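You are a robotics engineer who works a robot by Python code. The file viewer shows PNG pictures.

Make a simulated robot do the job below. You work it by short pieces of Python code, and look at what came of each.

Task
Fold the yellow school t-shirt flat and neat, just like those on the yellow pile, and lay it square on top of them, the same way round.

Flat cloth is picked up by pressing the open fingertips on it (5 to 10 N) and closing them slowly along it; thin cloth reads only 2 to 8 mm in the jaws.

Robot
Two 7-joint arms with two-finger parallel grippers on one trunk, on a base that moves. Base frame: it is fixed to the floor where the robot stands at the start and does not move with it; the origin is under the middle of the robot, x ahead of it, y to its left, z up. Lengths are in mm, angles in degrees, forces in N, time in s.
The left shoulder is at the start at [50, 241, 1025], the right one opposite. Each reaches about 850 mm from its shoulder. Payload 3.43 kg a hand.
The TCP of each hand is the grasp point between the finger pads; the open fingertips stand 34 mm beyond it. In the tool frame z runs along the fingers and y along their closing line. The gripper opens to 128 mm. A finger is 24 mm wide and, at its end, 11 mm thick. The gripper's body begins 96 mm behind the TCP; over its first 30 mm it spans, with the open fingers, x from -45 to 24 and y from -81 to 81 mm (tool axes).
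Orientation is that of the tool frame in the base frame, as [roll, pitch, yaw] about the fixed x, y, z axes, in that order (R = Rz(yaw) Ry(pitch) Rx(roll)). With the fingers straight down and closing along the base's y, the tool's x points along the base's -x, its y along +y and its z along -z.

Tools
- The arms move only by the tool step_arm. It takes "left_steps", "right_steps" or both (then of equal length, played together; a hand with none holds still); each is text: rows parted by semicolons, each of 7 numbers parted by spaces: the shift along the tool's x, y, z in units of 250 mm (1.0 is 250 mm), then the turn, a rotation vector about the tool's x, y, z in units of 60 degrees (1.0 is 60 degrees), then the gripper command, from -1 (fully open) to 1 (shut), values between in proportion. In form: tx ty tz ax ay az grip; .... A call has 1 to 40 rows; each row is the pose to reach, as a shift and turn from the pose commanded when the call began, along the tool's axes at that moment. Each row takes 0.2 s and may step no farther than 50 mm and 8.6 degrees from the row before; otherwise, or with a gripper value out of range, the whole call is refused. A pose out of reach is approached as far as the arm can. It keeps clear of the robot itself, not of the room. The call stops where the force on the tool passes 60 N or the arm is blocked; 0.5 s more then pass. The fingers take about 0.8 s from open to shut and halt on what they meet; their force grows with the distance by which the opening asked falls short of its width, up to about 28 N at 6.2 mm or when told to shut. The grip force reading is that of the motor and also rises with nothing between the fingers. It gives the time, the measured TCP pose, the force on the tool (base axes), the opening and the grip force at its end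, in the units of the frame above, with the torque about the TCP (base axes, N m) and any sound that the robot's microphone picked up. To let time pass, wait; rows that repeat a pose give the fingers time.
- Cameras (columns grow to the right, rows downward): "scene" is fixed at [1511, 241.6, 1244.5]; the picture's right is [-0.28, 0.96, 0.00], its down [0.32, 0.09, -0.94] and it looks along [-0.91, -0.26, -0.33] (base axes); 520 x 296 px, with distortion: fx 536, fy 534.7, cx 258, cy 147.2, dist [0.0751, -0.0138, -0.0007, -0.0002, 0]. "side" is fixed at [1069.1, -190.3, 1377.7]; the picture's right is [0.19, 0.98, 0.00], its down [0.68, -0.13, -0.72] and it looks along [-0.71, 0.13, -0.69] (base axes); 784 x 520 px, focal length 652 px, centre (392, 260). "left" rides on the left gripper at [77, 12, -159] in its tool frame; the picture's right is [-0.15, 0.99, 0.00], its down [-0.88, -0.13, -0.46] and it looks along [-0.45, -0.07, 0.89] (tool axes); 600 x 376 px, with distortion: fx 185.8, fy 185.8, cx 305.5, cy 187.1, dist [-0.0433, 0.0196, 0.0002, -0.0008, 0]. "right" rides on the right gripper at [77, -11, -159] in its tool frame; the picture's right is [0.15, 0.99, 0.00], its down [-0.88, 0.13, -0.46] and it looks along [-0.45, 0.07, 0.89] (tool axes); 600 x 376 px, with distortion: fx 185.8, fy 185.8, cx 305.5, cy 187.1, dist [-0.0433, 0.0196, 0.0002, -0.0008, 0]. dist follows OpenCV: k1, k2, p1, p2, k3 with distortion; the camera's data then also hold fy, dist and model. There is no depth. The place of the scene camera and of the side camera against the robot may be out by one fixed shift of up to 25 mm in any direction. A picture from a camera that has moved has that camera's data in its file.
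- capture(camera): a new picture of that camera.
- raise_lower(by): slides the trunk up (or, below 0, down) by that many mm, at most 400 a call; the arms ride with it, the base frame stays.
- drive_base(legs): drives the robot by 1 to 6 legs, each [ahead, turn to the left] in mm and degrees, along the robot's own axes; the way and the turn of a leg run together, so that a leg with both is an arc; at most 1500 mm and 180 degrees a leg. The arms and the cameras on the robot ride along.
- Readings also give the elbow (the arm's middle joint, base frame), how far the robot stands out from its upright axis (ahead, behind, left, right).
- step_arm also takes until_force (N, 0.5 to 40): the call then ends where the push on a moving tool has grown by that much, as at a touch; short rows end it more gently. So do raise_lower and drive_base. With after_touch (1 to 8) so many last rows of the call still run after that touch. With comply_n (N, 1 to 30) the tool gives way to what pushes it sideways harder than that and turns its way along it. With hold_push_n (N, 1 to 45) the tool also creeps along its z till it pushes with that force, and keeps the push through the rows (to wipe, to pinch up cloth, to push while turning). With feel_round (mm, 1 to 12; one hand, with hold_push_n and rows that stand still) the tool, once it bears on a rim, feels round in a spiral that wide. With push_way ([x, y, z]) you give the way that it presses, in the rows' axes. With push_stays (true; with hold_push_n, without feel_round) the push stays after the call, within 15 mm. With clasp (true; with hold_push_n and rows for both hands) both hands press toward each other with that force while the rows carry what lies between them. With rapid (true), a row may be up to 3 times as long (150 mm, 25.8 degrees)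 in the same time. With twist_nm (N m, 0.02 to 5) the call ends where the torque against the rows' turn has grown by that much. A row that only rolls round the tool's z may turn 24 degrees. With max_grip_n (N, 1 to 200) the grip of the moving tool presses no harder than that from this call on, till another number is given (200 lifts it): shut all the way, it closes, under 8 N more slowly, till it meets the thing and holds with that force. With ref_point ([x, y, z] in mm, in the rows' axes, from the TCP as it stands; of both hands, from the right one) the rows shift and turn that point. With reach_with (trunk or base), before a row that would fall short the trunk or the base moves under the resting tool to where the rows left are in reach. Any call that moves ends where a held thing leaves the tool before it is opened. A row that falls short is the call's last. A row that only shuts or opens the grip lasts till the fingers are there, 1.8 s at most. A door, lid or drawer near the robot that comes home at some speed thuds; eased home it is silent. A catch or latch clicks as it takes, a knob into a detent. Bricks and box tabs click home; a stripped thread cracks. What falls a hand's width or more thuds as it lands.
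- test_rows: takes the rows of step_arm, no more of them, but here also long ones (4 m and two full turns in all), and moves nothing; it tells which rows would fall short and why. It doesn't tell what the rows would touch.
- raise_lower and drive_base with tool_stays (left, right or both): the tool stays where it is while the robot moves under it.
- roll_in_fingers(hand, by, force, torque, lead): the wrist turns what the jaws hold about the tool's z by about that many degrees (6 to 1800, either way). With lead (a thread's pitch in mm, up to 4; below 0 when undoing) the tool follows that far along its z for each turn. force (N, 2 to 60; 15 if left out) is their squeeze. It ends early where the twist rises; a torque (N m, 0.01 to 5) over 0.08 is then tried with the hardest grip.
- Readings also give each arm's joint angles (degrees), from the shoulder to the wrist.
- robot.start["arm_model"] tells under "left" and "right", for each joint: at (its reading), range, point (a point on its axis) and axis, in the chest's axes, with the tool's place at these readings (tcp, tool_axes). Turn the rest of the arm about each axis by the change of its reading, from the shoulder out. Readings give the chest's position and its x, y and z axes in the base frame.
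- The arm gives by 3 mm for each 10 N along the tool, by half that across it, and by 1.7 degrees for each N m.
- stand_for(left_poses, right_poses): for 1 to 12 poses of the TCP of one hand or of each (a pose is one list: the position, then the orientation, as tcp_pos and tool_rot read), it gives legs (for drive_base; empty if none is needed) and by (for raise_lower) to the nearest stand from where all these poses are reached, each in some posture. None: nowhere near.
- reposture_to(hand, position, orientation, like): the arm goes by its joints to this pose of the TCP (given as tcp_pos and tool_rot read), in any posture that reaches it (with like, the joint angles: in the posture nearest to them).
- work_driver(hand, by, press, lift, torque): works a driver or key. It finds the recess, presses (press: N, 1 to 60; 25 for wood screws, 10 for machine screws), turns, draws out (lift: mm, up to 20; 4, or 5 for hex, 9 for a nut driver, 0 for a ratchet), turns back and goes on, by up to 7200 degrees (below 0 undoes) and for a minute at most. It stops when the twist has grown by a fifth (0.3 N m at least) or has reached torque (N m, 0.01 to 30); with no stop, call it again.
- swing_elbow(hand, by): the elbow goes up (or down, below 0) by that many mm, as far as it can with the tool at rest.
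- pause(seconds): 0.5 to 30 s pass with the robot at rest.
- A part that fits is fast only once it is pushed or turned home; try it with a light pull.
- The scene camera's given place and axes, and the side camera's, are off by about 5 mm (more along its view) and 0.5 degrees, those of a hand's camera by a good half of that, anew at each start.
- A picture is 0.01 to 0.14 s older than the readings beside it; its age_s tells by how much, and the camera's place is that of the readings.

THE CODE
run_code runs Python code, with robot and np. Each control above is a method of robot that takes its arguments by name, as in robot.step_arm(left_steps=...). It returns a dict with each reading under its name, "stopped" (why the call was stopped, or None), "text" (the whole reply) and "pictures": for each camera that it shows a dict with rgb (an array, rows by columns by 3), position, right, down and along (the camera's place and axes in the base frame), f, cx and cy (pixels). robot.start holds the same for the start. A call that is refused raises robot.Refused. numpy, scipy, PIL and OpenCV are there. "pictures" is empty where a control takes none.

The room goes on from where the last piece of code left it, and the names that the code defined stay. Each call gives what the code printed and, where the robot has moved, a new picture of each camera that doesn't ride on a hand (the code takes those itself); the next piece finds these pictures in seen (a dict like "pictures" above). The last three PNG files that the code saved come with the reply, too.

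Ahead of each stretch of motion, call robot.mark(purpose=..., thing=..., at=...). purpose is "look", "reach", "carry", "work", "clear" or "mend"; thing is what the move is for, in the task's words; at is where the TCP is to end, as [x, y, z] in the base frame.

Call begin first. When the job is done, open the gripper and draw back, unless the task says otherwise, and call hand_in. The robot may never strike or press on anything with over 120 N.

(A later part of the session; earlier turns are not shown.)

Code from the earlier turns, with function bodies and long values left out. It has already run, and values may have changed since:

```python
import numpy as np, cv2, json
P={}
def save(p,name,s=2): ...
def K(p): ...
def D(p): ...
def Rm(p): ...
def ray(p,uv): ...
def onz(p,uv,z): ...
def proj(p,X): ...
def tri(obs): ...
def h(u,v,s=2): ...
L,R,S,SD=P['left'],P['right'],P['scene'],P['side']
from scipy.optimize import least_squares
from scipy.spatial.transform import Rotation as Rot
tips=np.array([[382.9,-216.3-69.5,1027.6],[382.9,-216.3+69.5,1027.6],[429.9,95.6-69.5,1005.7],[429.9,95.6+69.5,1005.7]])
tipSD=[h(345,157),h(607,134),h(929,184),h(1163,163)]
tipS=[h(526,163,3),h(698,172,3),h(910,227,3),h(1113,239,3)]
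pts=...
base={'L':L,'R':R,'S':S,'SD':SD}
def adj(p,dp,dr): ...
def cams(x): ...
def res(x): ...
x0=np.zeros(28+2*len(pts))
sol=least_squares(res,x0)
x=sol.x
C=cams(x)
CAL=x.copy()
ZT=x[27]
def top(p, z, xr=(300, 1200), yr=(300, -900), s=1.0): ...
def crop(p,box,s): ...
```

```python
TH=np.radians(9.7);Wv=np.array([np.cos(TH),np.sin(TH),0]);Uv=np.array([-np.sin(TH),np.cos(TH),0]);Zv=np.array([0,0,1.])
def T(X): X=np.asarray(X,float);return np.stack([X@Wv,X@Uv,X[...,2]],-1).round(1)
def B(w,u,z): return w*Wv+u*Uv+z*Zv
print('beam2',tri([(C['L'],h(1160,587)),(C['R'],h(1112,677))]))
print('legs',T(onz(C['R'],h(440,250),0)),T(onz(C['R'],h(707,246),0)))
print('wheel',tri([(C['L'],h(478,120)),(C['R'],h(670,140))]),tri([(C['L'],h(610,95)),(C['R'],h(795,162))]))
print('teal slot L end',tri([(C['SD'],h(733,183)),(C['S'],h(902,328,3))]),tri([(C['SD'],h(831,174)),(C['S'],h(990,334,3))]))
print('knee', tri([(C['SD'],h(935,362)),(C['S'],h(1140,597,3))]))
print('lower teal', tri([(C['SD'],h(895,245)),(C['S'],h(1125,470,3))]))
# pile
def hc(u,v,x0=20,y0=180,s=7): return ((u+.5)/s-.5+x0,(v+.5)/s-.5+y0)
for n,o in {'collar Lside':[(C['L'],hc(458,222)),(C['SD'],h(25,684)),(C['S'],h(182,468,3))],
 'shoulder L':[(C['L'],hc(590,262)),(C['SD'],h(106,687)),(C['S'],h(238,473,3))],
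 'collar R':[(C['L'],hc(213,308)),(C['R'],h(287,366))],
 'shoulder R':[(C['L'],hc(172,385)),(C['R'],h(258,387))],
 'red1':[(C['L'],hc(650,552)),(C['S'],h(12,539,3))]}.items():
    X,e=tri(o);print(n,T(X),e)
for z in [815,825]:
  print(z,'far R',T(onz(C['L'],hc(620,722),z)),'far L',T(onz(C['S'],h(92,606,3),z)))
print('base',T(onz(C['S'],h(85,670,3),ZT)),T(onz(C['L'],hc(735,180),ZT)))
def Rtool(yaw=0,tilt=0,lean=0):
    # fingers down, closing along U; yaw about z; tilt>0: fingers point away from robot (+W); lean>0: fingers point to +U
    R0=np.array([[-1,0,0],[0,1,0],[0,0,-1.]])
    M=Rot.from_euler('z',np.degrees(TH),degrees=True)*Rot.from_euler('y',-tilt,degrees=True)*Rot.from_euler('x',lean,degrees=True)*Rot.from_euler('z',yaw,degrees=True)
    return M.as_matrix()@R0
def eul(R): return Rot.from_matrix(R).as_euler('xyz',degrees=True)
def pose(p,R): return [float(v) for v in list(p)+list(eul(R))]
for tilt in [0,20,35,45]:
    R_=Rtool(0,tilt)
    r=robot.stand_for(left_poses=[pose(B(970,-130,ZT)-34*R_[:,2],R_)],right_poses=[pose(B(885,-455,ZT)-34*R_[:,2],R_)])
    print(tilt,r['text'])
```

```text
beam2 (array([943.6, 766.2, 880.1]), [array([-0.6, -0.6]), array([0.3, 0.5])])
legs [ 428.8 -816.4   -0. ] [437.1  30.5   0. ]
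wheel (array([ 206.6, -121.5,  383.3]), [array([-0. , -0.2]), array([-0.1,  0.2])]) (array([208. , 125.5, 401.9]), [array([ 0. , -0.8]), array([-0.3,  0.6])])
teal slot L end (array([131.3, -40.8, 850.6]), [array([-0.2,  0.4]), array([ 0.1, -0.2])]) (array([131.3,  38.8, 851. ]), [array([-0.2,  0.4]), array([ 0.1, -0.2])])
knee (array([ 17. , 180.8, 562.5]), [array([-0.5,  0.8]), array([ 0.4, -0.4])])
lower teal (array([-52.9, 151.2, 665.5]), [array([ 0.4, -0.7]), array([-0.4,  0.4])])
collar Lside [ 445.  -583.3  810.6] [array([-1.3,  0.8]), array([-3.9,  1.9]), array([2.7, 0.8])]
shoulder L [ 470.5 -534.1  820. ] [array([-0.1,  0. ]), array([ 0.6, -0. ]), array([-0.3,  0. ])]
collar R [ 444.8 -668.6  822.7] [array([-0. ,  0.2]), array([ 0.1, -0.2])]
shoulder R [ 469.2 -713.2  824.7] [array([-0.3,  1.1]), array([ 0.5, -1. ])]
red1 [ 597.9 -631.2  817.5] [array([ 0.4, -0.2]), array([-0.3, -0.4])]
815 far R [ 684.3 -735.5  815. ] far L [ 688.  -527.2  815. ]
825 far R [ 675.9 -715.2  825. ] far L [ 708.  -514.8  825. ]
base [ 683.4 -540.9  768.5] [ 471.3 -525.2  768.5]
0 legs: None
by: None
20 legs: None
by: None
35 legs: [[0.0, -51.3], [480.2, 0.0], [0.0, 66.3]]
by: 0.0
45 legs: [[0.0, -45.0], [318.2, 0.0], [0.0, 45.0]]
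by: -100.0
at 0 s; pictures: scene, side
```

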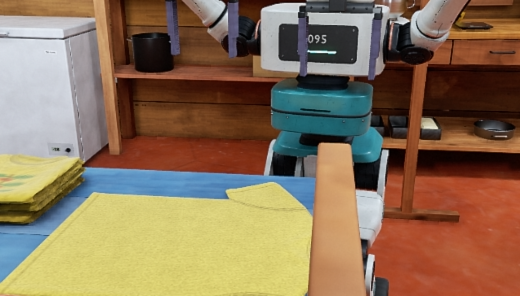

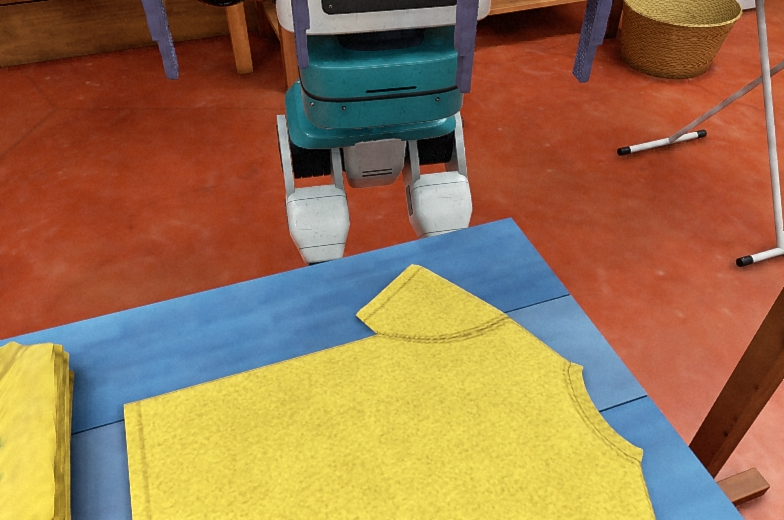

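```python
ST=dict(robot.start)
def upd(r):
    for k,v in r.items():
        if k not in('pictures',): ST[k]=v
    return r
def cur(hd): return np.array(ST[hd+'_tcp_pos'],float),Rot.from_euler('xyz',ST[hd+'_tool_rot'],degrees=True).as_matrix()
def brief(r=None):
    if r is not None: upd(r)
    print('t',ST['clock'],'stopped',ST['stopped'],'base',T([ST['robot x, y, heading'][0],ST['robot x, y, heading'][1],0]),ST['robot x, y, heading'][2],'chest z',ST['chest position'][2])
    for hd in['left','right']:
        p,R_=cur(hd);print(hd,'tip',T(p+34*R_[:,2]),'z',np.round([R_[:,2]@Wv,R_[:,2]@Uv,R_[2,2]],2),'F',ST[hd+'_ft_force'],'gap',ST[hd+'_finger_gap'],'gf',ST[hd+'_grip_force'],'elb',T(ST[hd+'_elbow']),'q',ST[hd+'_joint angles'])
tgt=B(-15,-265,0);d=tgt[:2]-np.array([-0.2,1.9]);a=np.degrees(np.arctan2(d[1],d[0]));print(a,np.linalg.norm(d))
robot.mark(purpose='reach',thing='yellow school t-shirt',at=[float(v) for v in B(470,-119,800)])
r=robot.drive_base(legs=[[0,float(a)],[float(np.linalg.norm(d)),0],[0,float(9.7-a)]]);brief(r);print(r['text'])
def cap(c):
    p=robot.capture(camera=c)['pictures'][c]
    if c=='side': return adj(p,CAL[18:21]+CAL[24:27],CAL[21:24])
    if c=='scene': return adj(p,CAL[12:15]+CAL[24:27],CAL[15:18])
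    return p
L1,R1=cap('left'),cap('right');save(L1,'l.png');save(R1,'r.png')
```

```text
-83.54292541731452 267.3346272771767
t 9.3 stopped None base [ -17.2 -266.7    0. ] 10.3 chest z 1025.4
left tip [ 414.3 -167.8 1005.6] z [ 0. -0. -1.] F [-1.1, -2.5, 1.3] gap 128.0 gf 0.1 elb [ 248.7   78.2 1224. ] q [133.5, 22.7, -104.6, 84.9, -50.9, 97.5, -120.5]
right tip [ 370.3 -480.  1027.4] z [ 0. -0. -1.] F [0.2, 0.0, -0.4] gap 128.0 gf 0.1 elb [ 168.4 -694.3 1237. ] q [150.9, 40.3, -119.7, 98.0, -45.4, 99.0, -130.9]
clock: 9.3
left_tcp_pos: [436.6, -95.5, 1039.6]
left_tool_rot: [-179.9, 0.1, -169.7]
left_ft_force: [-1.1, -2.5, 1.3]
left_ft_torque: [0.38, -0.12, -0.19]
left_finger_gap: 128.0
left_grip_force: 0.1
left_joint angles: [133.5, 22.7, -104.6, 84.9, -50.9, 97.5, -120.5]
left_elbow: [232.0, 119.0, 1224.0]
right_tcp_pos: [445.9, -410.7, 1061.4]
right_tool_rot: [-179.9, 0.0, -169.9]
right_ft_force: [0.2, 0.0, -0.4]
right_ft_torque: [0.14, -0.13, -0.07]
right_finger_gap: 128.0
right_grip_force: 0.1
right_joint angles: [150.9, 40.3, -119.7, 98.0, -45.4, 99.0, -130.9]
right_elbow: [283.0, -656.0, 1237.0]
trunk travel left (down, up): [-197.0, 204.0]
robot x, y, heading: [28.0, -265.8, 10.3]
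stands out: [480.0, 280.0, 410.0, 500.0]
chest position: [30.8, -266.4, 1025.4]
chest axes: [[0.9839, 0.1786, 0.0], [-0.1786, 0.9839, -0.0001], [0.0, 0.0001, 1.0]]
at 9 s; pictures: scene, side, l.png, r.png
```

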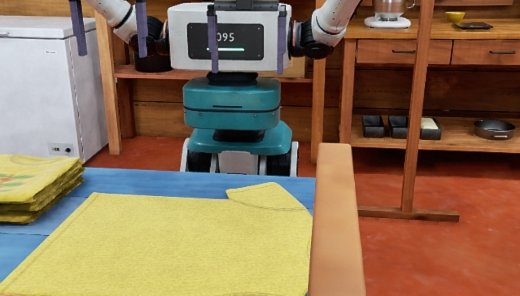

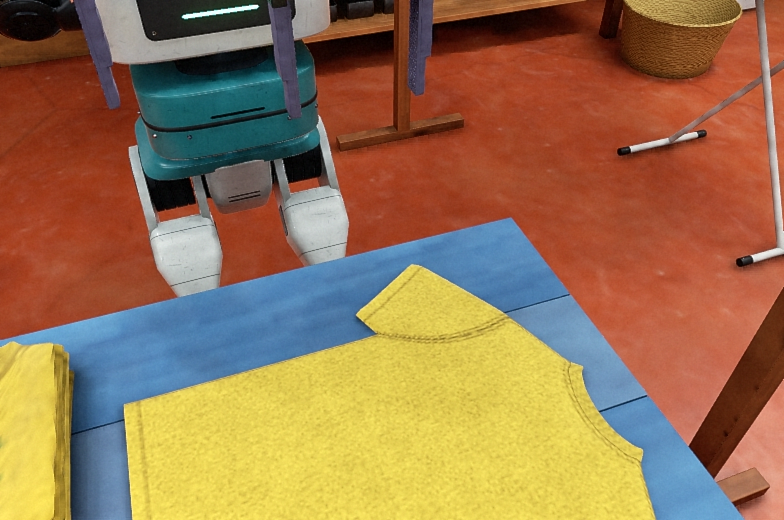

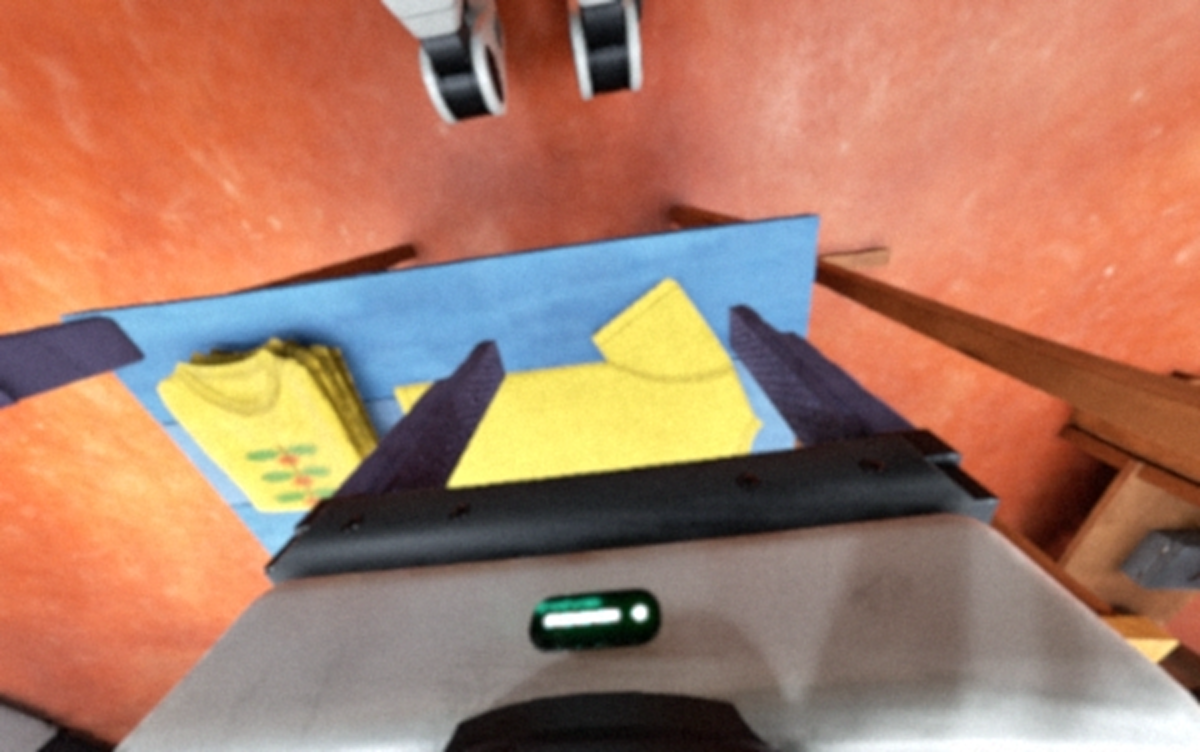

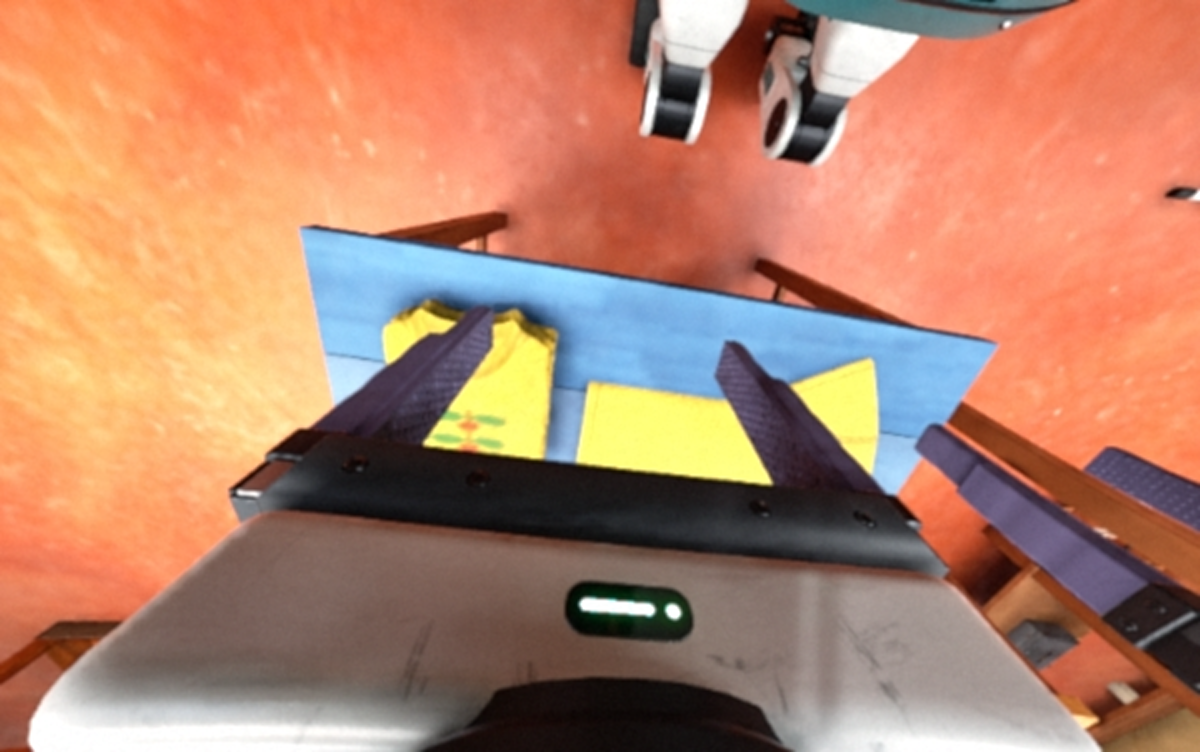

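```python
from scipy.interpolate import CubicSpline,PchipInterpolator
from scipy.spatial.transform import RotationSpline
GAP={'left':128.,'right':128.}
def tip(hd):
    p,R_=cur(hd);return p+34*R_[:,2]
def mkrows(hd,keys,n,ease=True,start=None):
    # keys: list of (tip_base, R, gap), evenly spread in time
    p0,R0=cur(hd) if start is None else start
    ks=[(p0+34*R0[:,2],R0,GAP[hd])]+list(keys)
    t=np.linspace(0,1,len(ks));s=np.arange(1,n+1)/n
    if ease: s=0.35*s+0.65*(s*s*(3-2*s))
    Pp=np.array([k[0] for k in ks]);rv=np.array([Rot.from_matrix(R0.T@k[1]).as_rotvec() for k in ks]);g=np.array([k[2] for k in ks],float)
    Pi=PchipInterpolator(t,Pp)(s);ri=PchipInterpolator(t,rv)(s);gi=np.interp(s,t,g)
    rows=[]
    for a,b,c in zip(Pi,ri,gi):
        R_=R0@Rot.from_rotvec(b).as_matrix();p=a-34*R_[:,2]
        rows.append(list(R0.T@(p-p0)/250)+list(np.degrees(b)/60)+[np.clip(1-c/64,-1,1)])
    return np.array(rows)
def okrows(r,ms=45,ma=8):
    r=np.vstack([np.zeros(7),r]);
    a=max((Rot.from_rotvec(np.radians(r[i,3:6]*60)).inv()*Rot.from_rotvec(np.radians(r[i+1,3:6]*60))).magnitude() for i in range(len(r)-1))
    return np.linalg.norm(np.diff(r[:,:3],axis=0),axis=1).max()*250<=ms and np.degrees(a)<=ma
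def txt(r): return '; '.join(' '.join('%.5f'%v for v in row) for row in r)
def plan(left=None,right=None,n=2,ms=45,ma=8,ease=True):
    while True:
        o={hd:mkrows(hd,k,n,ease) for hd,k in(('left',left),('right',right)) if k}
        if all(okrows(r,ms,ma) for r in o.values()) or n>=40: return o
        n+=1
def test(o):
    print(len(list(o.values())[0]),'rows:',robot.test_rows(**{hd+'_steps':txt(r) for hd,r in o.items()})['text'])
def go(o,**kw):
    r=robot.step_arm(**{hd+'_steps':txt(x) for hd,x in o.items()},**kw)
    for hd,x in o.items(): GAP[hd]=(1-x[-1,6])*64
    brief(r);return r
def mark(p,th,X): robot.mark(purpose=p,thing=th,at=[float(round(v,1)) for v in X])
SH='yellow school t-shirt'
R40=Rtool(0,40)
o=plan(left=[(B(470+9,-119,ZT+55),R40,42)],right=[(B(550+9,-444,ZT+55),R40,42)],ms=35,ma=6)
test(o)
```

```text
11 rows: every row is in reach
at 9 s; pictures: scene, side
```

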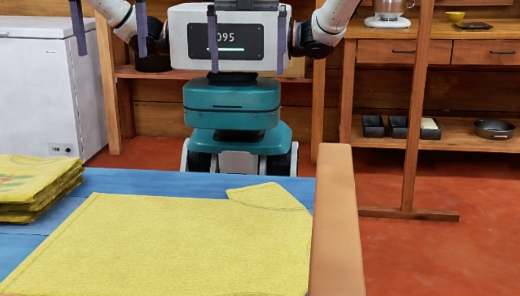

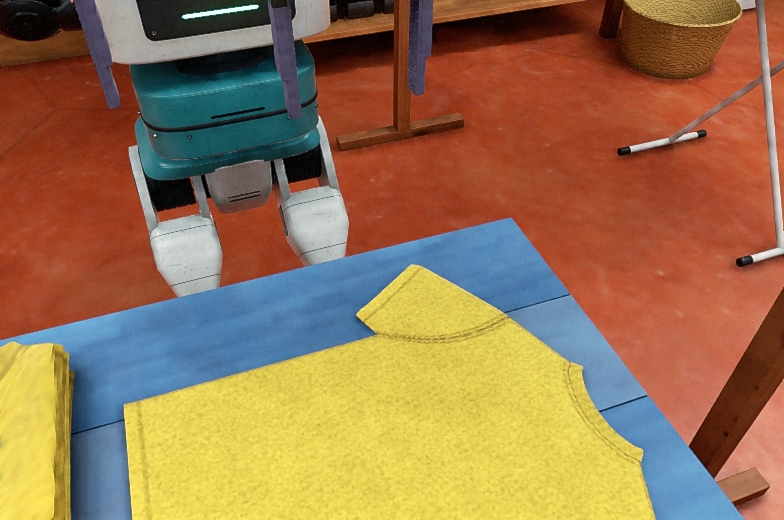

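```python
R30=Rtool(0,30)
o=plan(left=[(B(465,-130,ZT+105),R30,50)],right=[(B(515,-452,ZT+115),R30,50)],ms=35,ma=6)
mark('reach',SH,B(465,-130,ZT+135))
go(o)
L2,R2=cap('left'),cap('right');save(L2,'l.png');save(R2,'r.png')
```

```text
t 11.3 stopped None base [ -17.2 -266.7    0. ] 10.2 chest z 1025.9
left tip [ 464.7 -130.6  873.1] z [ 0.5  -0.   -0.87] F [-1.9, -3.3, 1.9] gap 50.0 gf 0.0 elb [ 234.4  142.5 1192. ] q [131.4, 35.7, -118.5, 123.4, -94.2, 66.4, -94.2]
right tip [ 515.1 -452.4  883.6] z [ 0.5   0.   -0.87] F [-0.1, 1.2, -0.6] gap 50.0 gf 0.1 elb [ 222.5 -698.5 1188. ] q [134.4, 41.1, -125.7, 115.6, -91.2, 62.2, -108.3]
at 11 s; pictures: scene, side, l.png, r.png
```

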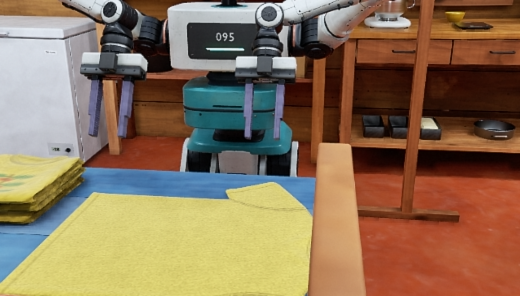

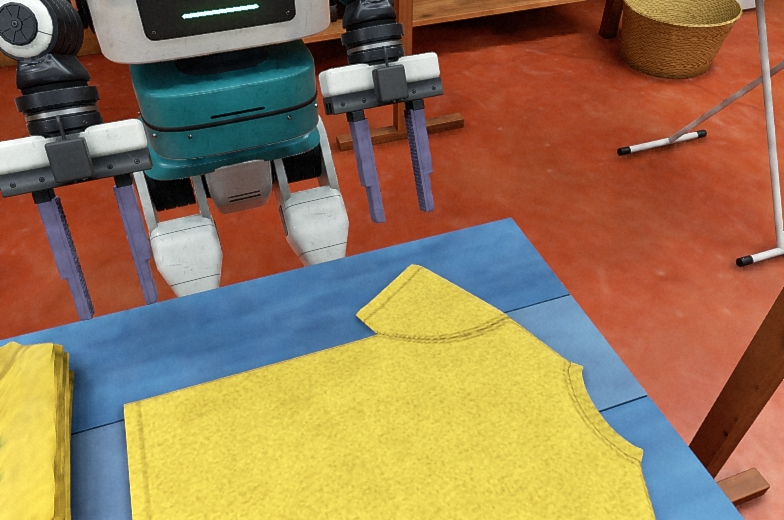

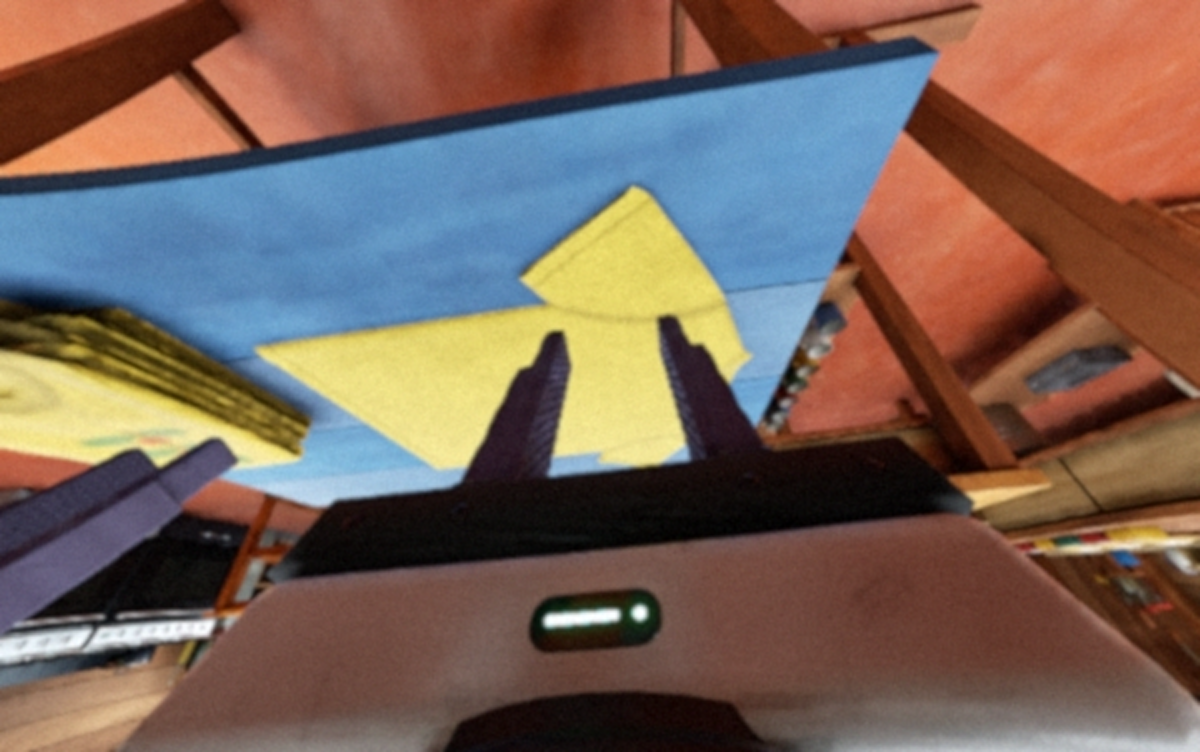

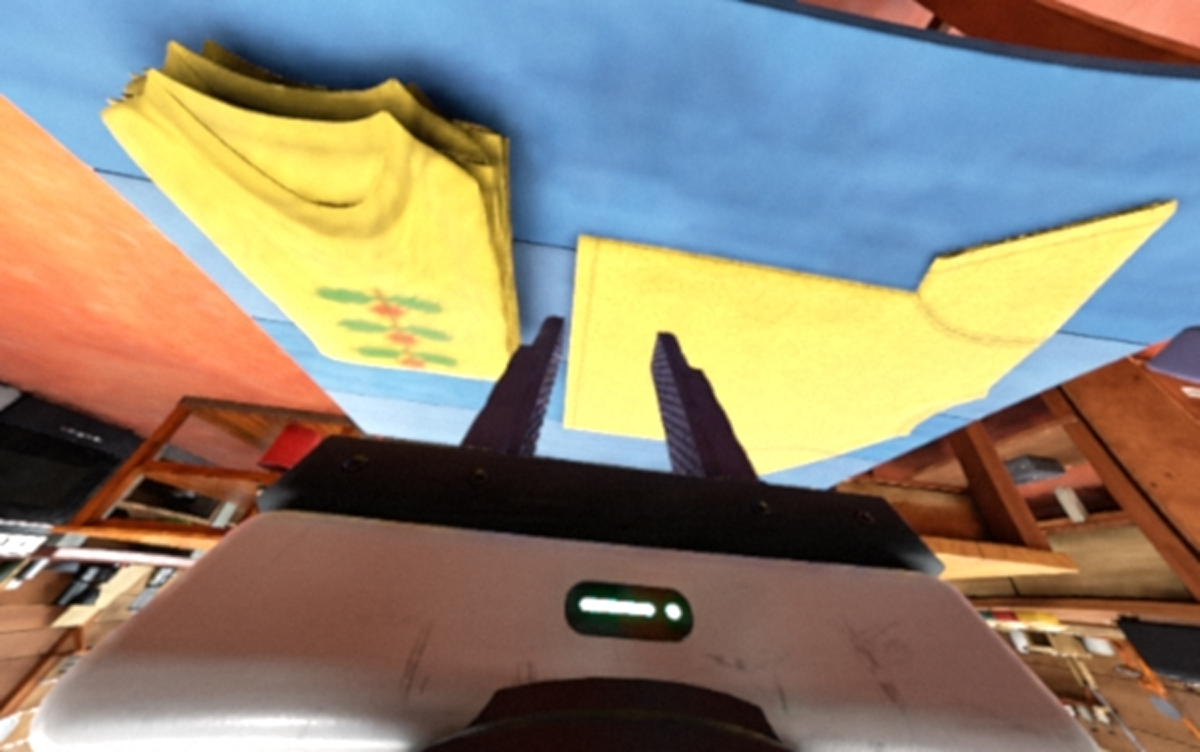

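```python
def topT(p,z,wr=(350,1050),ur=(100,-850),s=1.4,grid=50):
    ws=np.arange(wr[1],wr[0],-1/s);us=np.arange(ur[0],ur[1],-1/s)
    U_,W_=np.meshgrid(us,ws);X=W_.reshape(-1,1)*Wv+U_.reshape(-1,1)*Uv+z*Zv
    uv=proj(p,X).astype(np.float32)
    im=cv2.remap(p['rgb'],uv[:,0].reshape(W_.shape),uv[:,1].reshape(W_.shape),cv2.INTER_CUBIC)
    ov=im.copy()
    for g in range(int(np.ceil(wr[0]/grid))*grid,int(wr[1])+1,grid):
        r=int(round((wr[1]-g)*s));cv2.line(ov,(0,r),(im.shape[1],r),(255,255,255),1)
    for g in range(int(np.ceil(ur[1]/grid))*grid,int(ur[0])+1,grid):
        c=int(round((ur[0]-g)*s));cv2.line(ov,(c,0),(c,im.shape[0]),(255,255,255),1)
    im=cv2.addWeighted(im,.6,ov,.4,0)
    for g in range(int(np.ceil(wr[0]/grid))*grid,int(wr[1])+1,grid): cv2.putText(im,str(g),(2,int((wr[1]-g)*s)-2),0,.45,(255,0,0),1)
    for g in range(int(np.ceil(ur[1]/grid))*grid,int(ur[0])+1,grid): cv2.putText(im,str(g),(int((ur[0]-g)*s)+2,12),0,.45,(255,0,0),1)
    return im
def tt(n,o):
    X,e=tri(o);print(n,T(X),e)
tt('sleeve tip',[(L2,h(635,185)),(R2,h(1177,203)),(L1,h(669,278)),(R1,h(872,358))])
tt('sleeve low',[(L2,h(522,280)),(R2,h(935,259)),(L1,h(593,338))])
tt('hem',[(L2,h(256,349)),(R2,h(580,237)),(L1,h(395,387)),(R1,h(589,382))])
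tt('hem far',[(L2,h(440,469)),(R2,h(564,428))])
tt('collar near',[(L2,h(751,356)),(R2,h(988,394)),(L1,h(762,424))])
tt('table corner',[(L2,h(938,55)),(L1,h(819,216)),(R1,h(996,344))])
tt('pile collarL',[(R2,h(386,111)),(L1,h(268,349)),(R1,h(515,320))])
tt('pile collarR',[(R2,h(150,69)),(L1,h(181,362)),(R1,h(422,309))])
tt('pile shR',[(R2,h(102,113)),(L1,h(157,385)),(R1,h(383,328))])
tt('pile farR',[(R2,h(325,357)),(L1,h(260,511))])
tt('red1',[(R2,h(387,310)),(L1,h(289,459)),(R1,h(468,426)),(L,hc(650,552))])
save(topT(R2,ZT),'a.png',1);save(topT(L2,ZT),'b.png',1);save(topT(R2,818,(400,750),(-470,-780),3,25),'c.png',1)
```

```text
sleeve tip [ 444.4 -104.7  759.6] [array([0. , 1.6]), array([ 2.5, -2.9]), array([0.1, 0.8]), array([ 0.3, -0.2])]
sleeve low [ 507.2 -205.2  760.6] [array([-0.4, -0.4]), array([ 1. , -0.9]), array([0.1, 0.9])]
hem [ 541.  -485.2  761.4] [array([-0.1, -0.1]), array([-0.6, -1.1]), array([-0.1,  1.1]), array([ 0.6, -0.3])]
hem far [ 901.1 -487.8  764.1] [array([0.1, 0.5]), array([ 0. , -0.6])]
collar near [667.4  13.9 760.8] [array([-0.1, -0.1]), array([ 0.1, -0. ]), array([0.1, 0.1])]
table corner [399.9  72.2 746.7] [array([-2.4, -0.8]), array([0.4, 1.1]), array([ 1.1, -0.3])]
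pile collarL [ 450.6 -584.2  803.5] [array([ 1.1, -1.2]), array([-0.4,  0.7]), array([-0.2, -0.2])]
pile collarR [ 451.  -689.7  808.7] [array([ 0.3, -1. ]), array([-0.3,  0.7]), array([ 0.1, -0.4])]
pile shR [ 477.7 -735.2  810.6] [array([-2.5, -0.5]), array([0.7, 1.6]), array([ 0.6, -1.6])]
pile farR [ 681.3 -721.8  820.7] [array([ 0.5, -0.4]), array([-0.5,  0.3])]
red1 [ 602.5 -636.7  814. ] [array([-0.5, -0.4]), array([-0.6,  0.8]), array([ 0.6, -0.7]), array([0.4, 0.2])]
at 11 s; pictures: a.png, b.png, c.png
```

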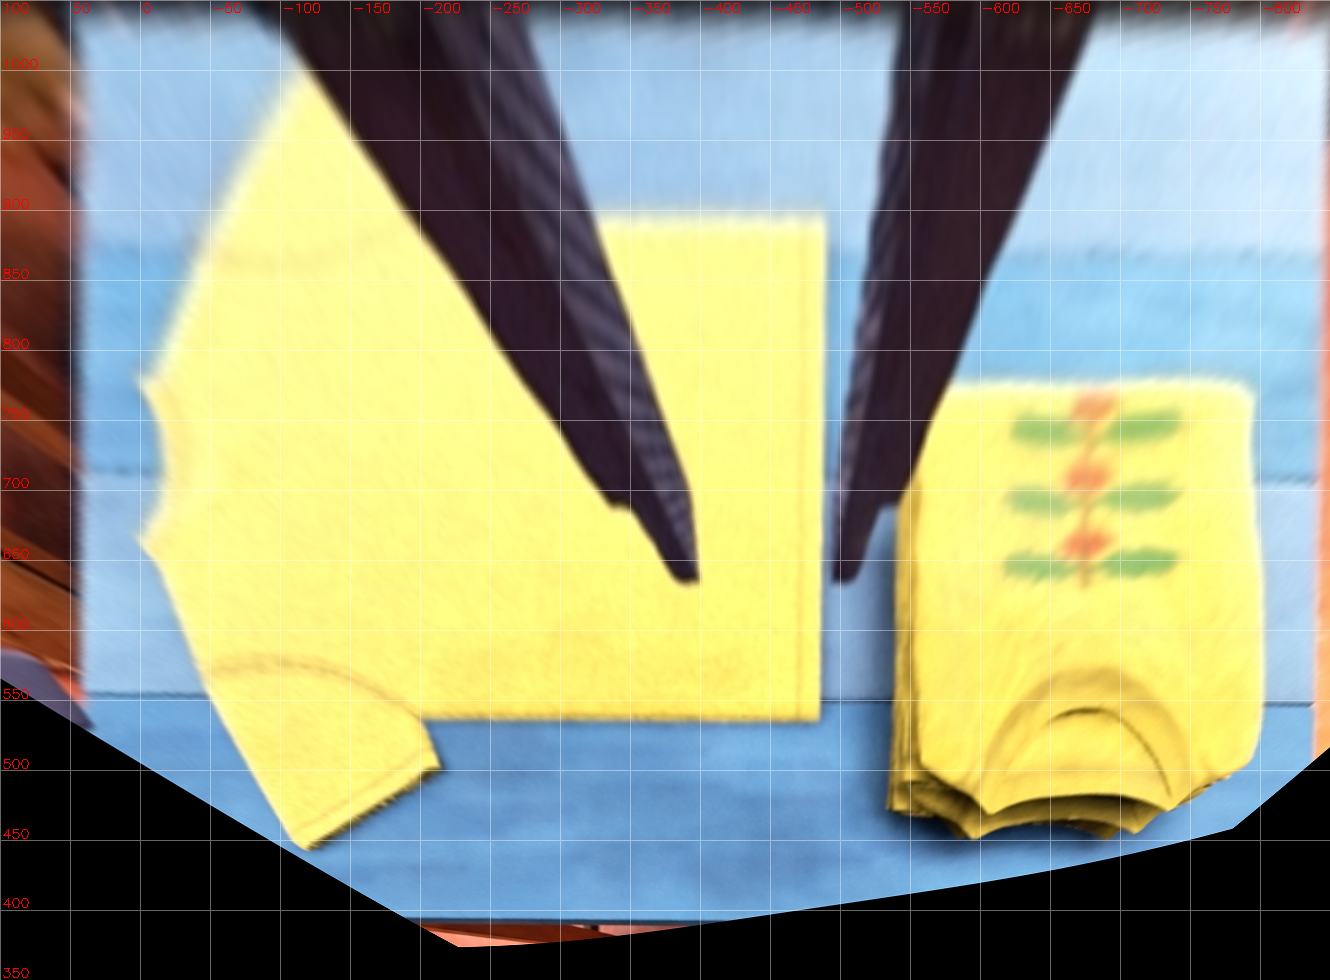

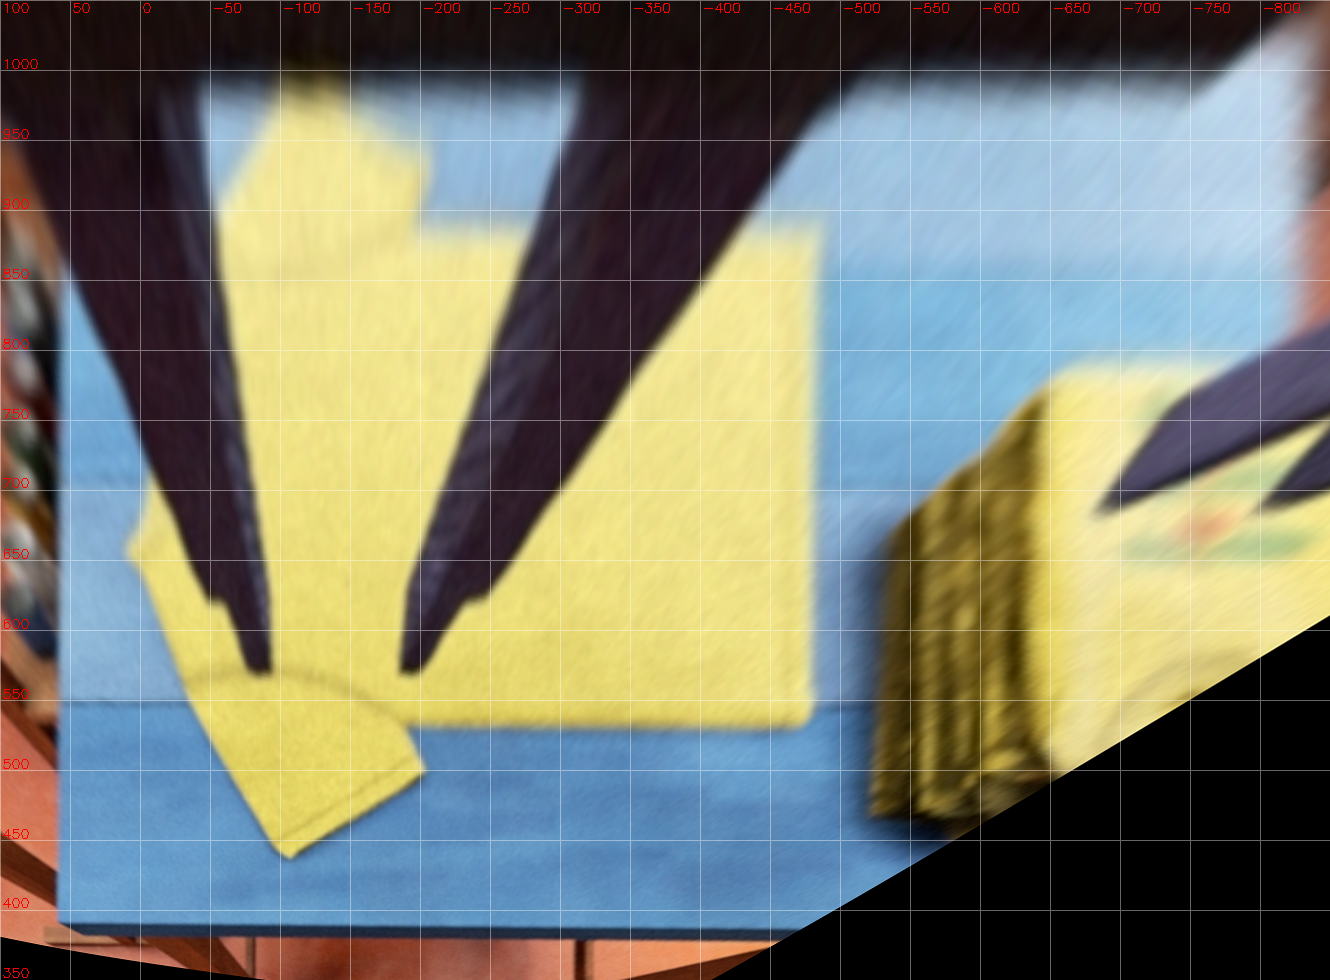

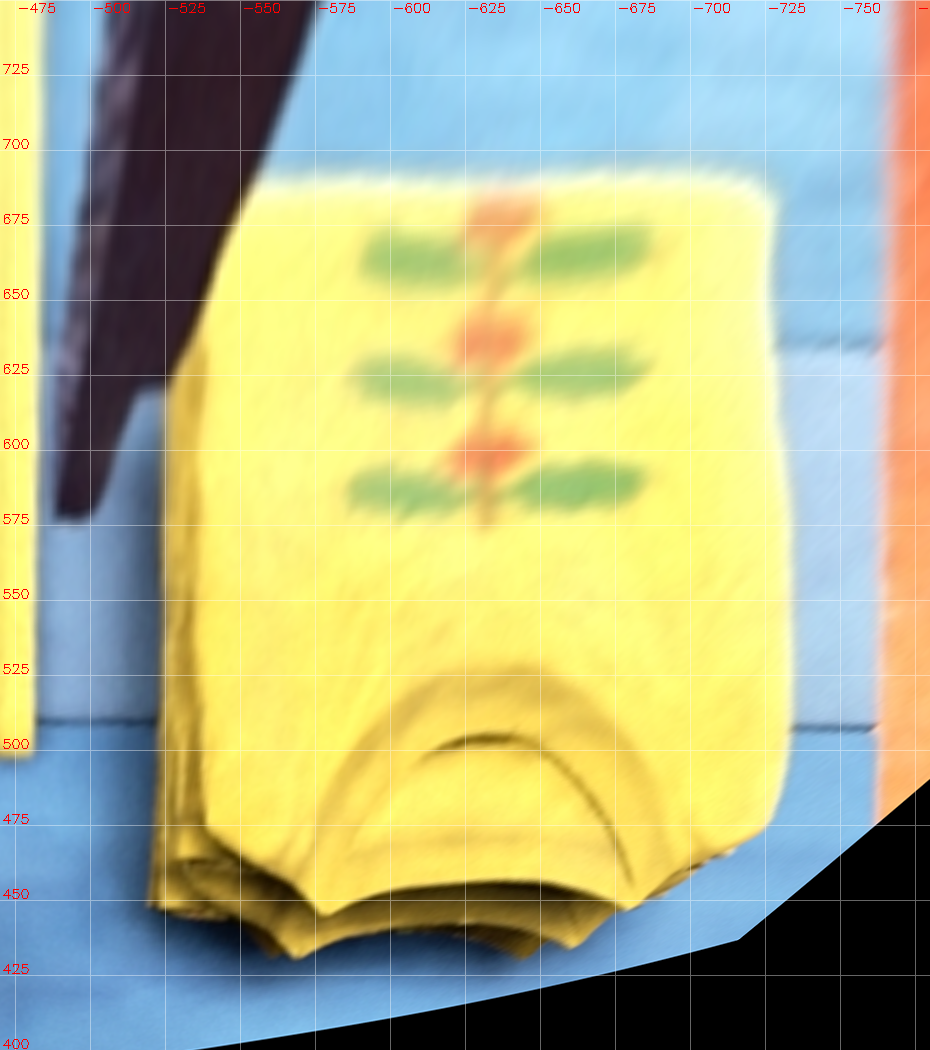

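```python
ZC=762
o=plan(left=[(B(473+9,-120,ZC+8+10),R40,42)],right=[(B(553+9,-449,ZC+8+10),R40,42)],ms=25,ma=5)
mark('reach',SH,B(460,-120,ZC+34))
go(o)
def still(hds,n,gaps=None,shift=None):
    o={}
    for hd in hds:
        r=np.zeros((n,7));g=np.full(n,GAP[hd]) if gaps is None else np.array(gaps,float)
        r[:,6]=1-g/64
        if shift and hd in shift:
            p,R_=cur(hd);fr=(GAP[hd]-g)/max(GAP[hd]-g[-1],1e-6)
            r[:,:3]=np.outer(fr,R_.T@np.array(shift[hd])/250)
        o[hd]=r
    return o
def down(hd): return [float(v) for v in cur(hd)[1].T@np.array([0,0,-1.])]
r=go(still(['left','right'],8),hold_push_n=7,push_way=down('left'));print(r['text'])
L3,R3=cap('left'),cap('right');save(L3,'l.png');save(R3,'r.png')
```

```text
t 13.2 stopped None base [ -17.2 -266.7    0. ] 10.2 chest z 1025.6
left tip [ 482.5 -119.4  780.1] z [ 0.64  0.   -0.76] F [-1.8, -3.0, 1.1] gap 41.1 gf 0.1 elb [ 272.6  140.1 1135. ] q [117.1, 34.7, -127.5, 130.2, -130.4, 65.4, -72.6]
right tip [ 562.1 -448.8  779.9] z [ 0.64  0.   -0.77] F [-0.9, 1.1, -1.8] gap 41.1 gf 0.0 elb [ 270.7 -695.6 1113. ] q [113.4, 40.5, -125.8, 115.8, -127.0, 57.2, -88.2]
t 15.1 stopped None base [ -17.2 -266.7    0. ] 10.2 chest z 1025.7
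left tip [ 482.1 -119.3  769.9] z [ 0.65 -0.   -0.76] F [-0.9, -2.2, 4.6] gap 41.1 gf 0.1 elb [ 276.3  138.4 1128. ] q [115.3, 34.4, -128.1, 129.9, -132.8, 65.4, -71.4]
right tip [ 562.3 -448.6  769.7] z [ 0.65 -0.   -0.76] F [-3.0, -0.8, 6.5] gap 41.1 gf 0.1 elb [ 274.  -694.1 1106. ] q [111.6, 40.1, -126.1, 115.6, -129.7, 57.2, -86.7]
clock: 15.1
left_tcp_pos: [473.7, -40.0, 795.9]
left_tool_rot: [179.7, 40.2, -170.9]
left_ft_force: [-0.9, -2.2, 4.6]
left_mean force: [-1.15, -3.07, 1.63]
left_ft_torque: [0.34, 0.26, 0.4]
left_finger_gap: 41.1
left_grip_force: 0.1
left_joint angles: [115.3, 34.4, -128.1, 129.9, -132.8, 65.4, -71.4]
left_elbow: [249.0, 183.0, 1128.0]
right_tcp_pos: [608.1, -351.1, 795.6]
right_tool_rot: [179.9, 40.4, -170.6]
right_ft_force: [-3.0, -0.8, 6.5]
right_mean force: [-1.22, 0.21, 3.55]
right_ft_torque: [0.16, -0.46, -0.32]
right_finger_gap: 41.1
right_grip_force: 0.1
right_joint angles: [111.6, 40.1, -126.1, 115.6, -129.7, 57.2, -86.7]
right_elbow: [387.0, -638.0, 1106.0]
left joints allow a turn about the tool's z of: [120.0, -300.0]
right joints allow a turn about the tool's z of: [310.0, -100.0]
trunk travel left (down, up): [-197.0, 204.0]
robot x, y, heading: [28.0, -265.8, 10.2]
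stands out: [580.0, 280.0, 480.0, 500.0]
chest position: [30.0, -266.5, 1025.7]
chest axes: [[0.9841, 0.1776, 0.0011], [-0.1776, 0.9841, -0.0002], [-0.0012, 0.0, 1.0]]
at 15 s; pictures: scene, side, l.png, r.png
```

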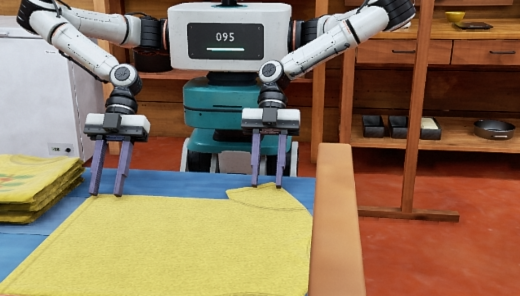

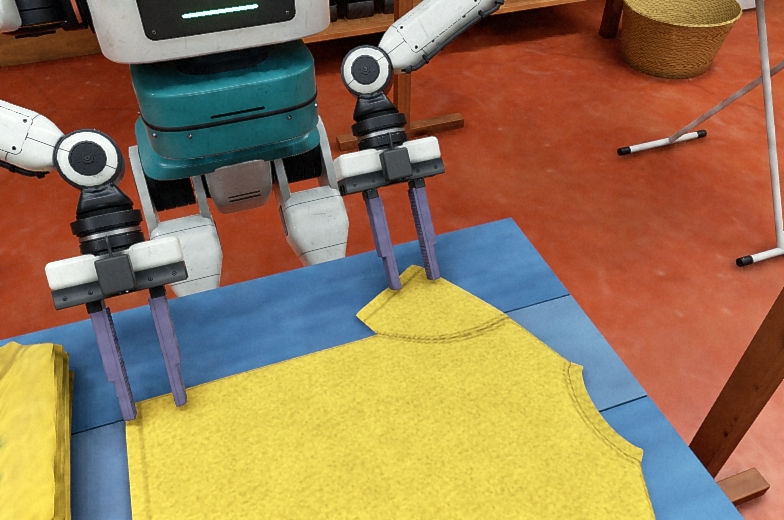

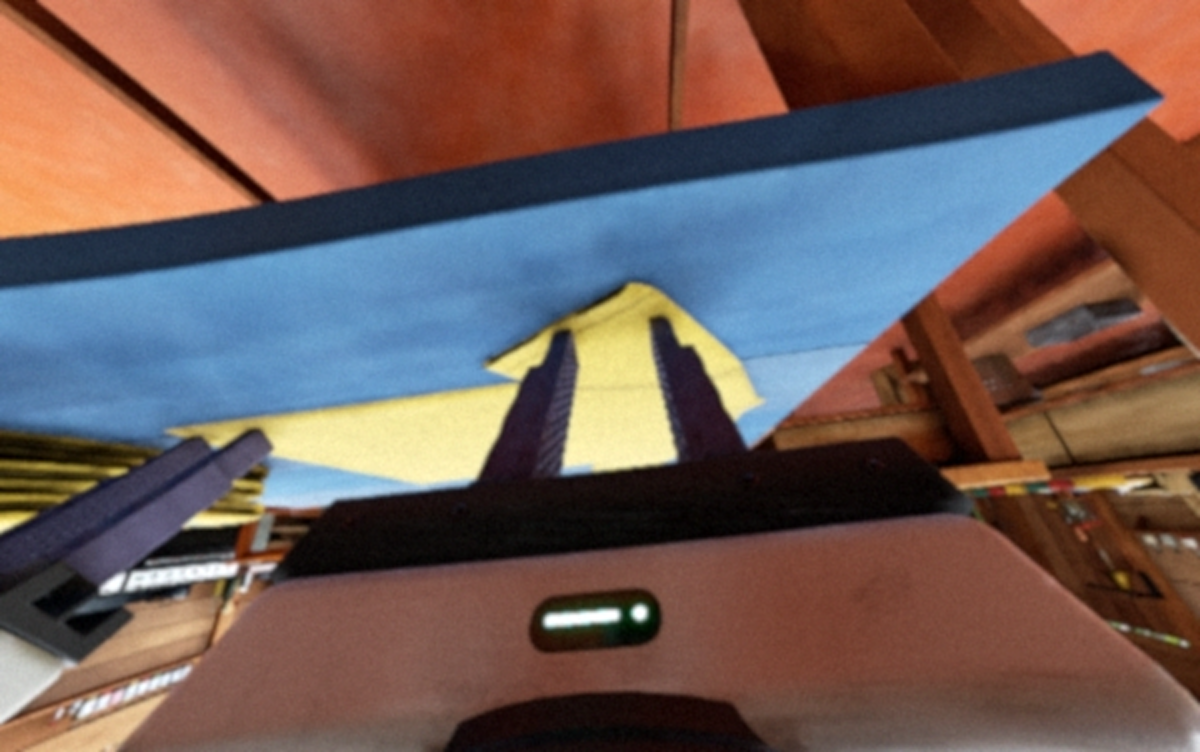

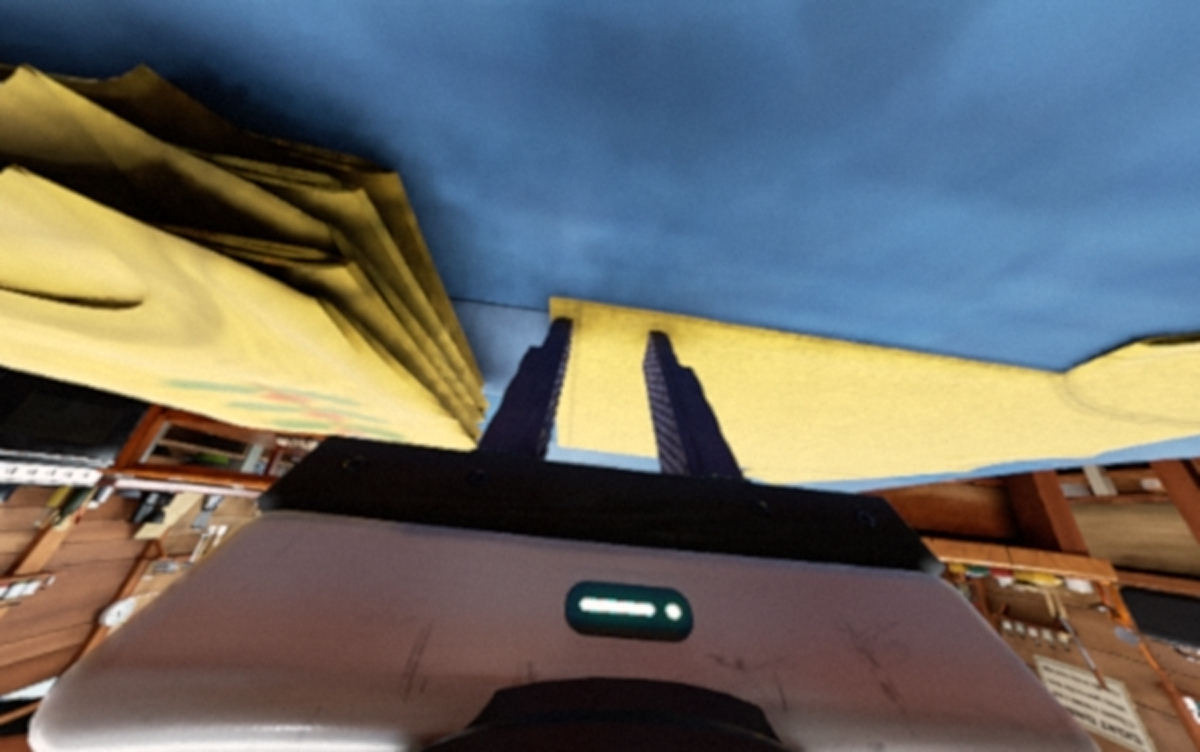

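```python
gs=[42,42,42,38,34,30,26,22,18,14,9,4,0,0,0]
mark('work',SH,cur('left')[0])
r=go(still(['left','right'],len(gs),gs,shift={'right':8*Uv}),hold_push_n=7,push_way=down('left'))
def look(hands=('left','right'),box=(200,80,420,260),s=4):
    ims=[]
    global LL,RR
    LL,RR=cap('left'),cap('right')
    save(np.hstack([crop(LL,box,s),crop(RR,box,s)]),'h.png',1)
look();SDn=cap('side');save(crop(SDn,(60,200,560,480),3),'sd.png',1)
```

```text
t 21.9 stopped None base [ -17.1 -266.7    0. ] 10.2 chest z 1025.6
left tip [ 482.5 -120.1  769.8] z [ 0.65 -0.   -0.76] F [-0.7, -3.7, 5.2] gap 3.3 gf 28.2 elb [ 276.3  138.4 1126. ] q [114.9, 34.5, -127.8, 129.9, -133.2, 65.7, -71.1]
right tip [ 562.5 -441.6  769.7] z [ 0.65 -0.   -0.76] F [-0.6, -2.7, 9.0] gap 3.3 gf 28.1 elb [ 277.9 -688.7 1105. ] q [111.1, 39.0, -125.4, 115.3, -129.8, 58.0, -86.0]
at 22 s; pictures: scene, side, h.png, sd.png
```

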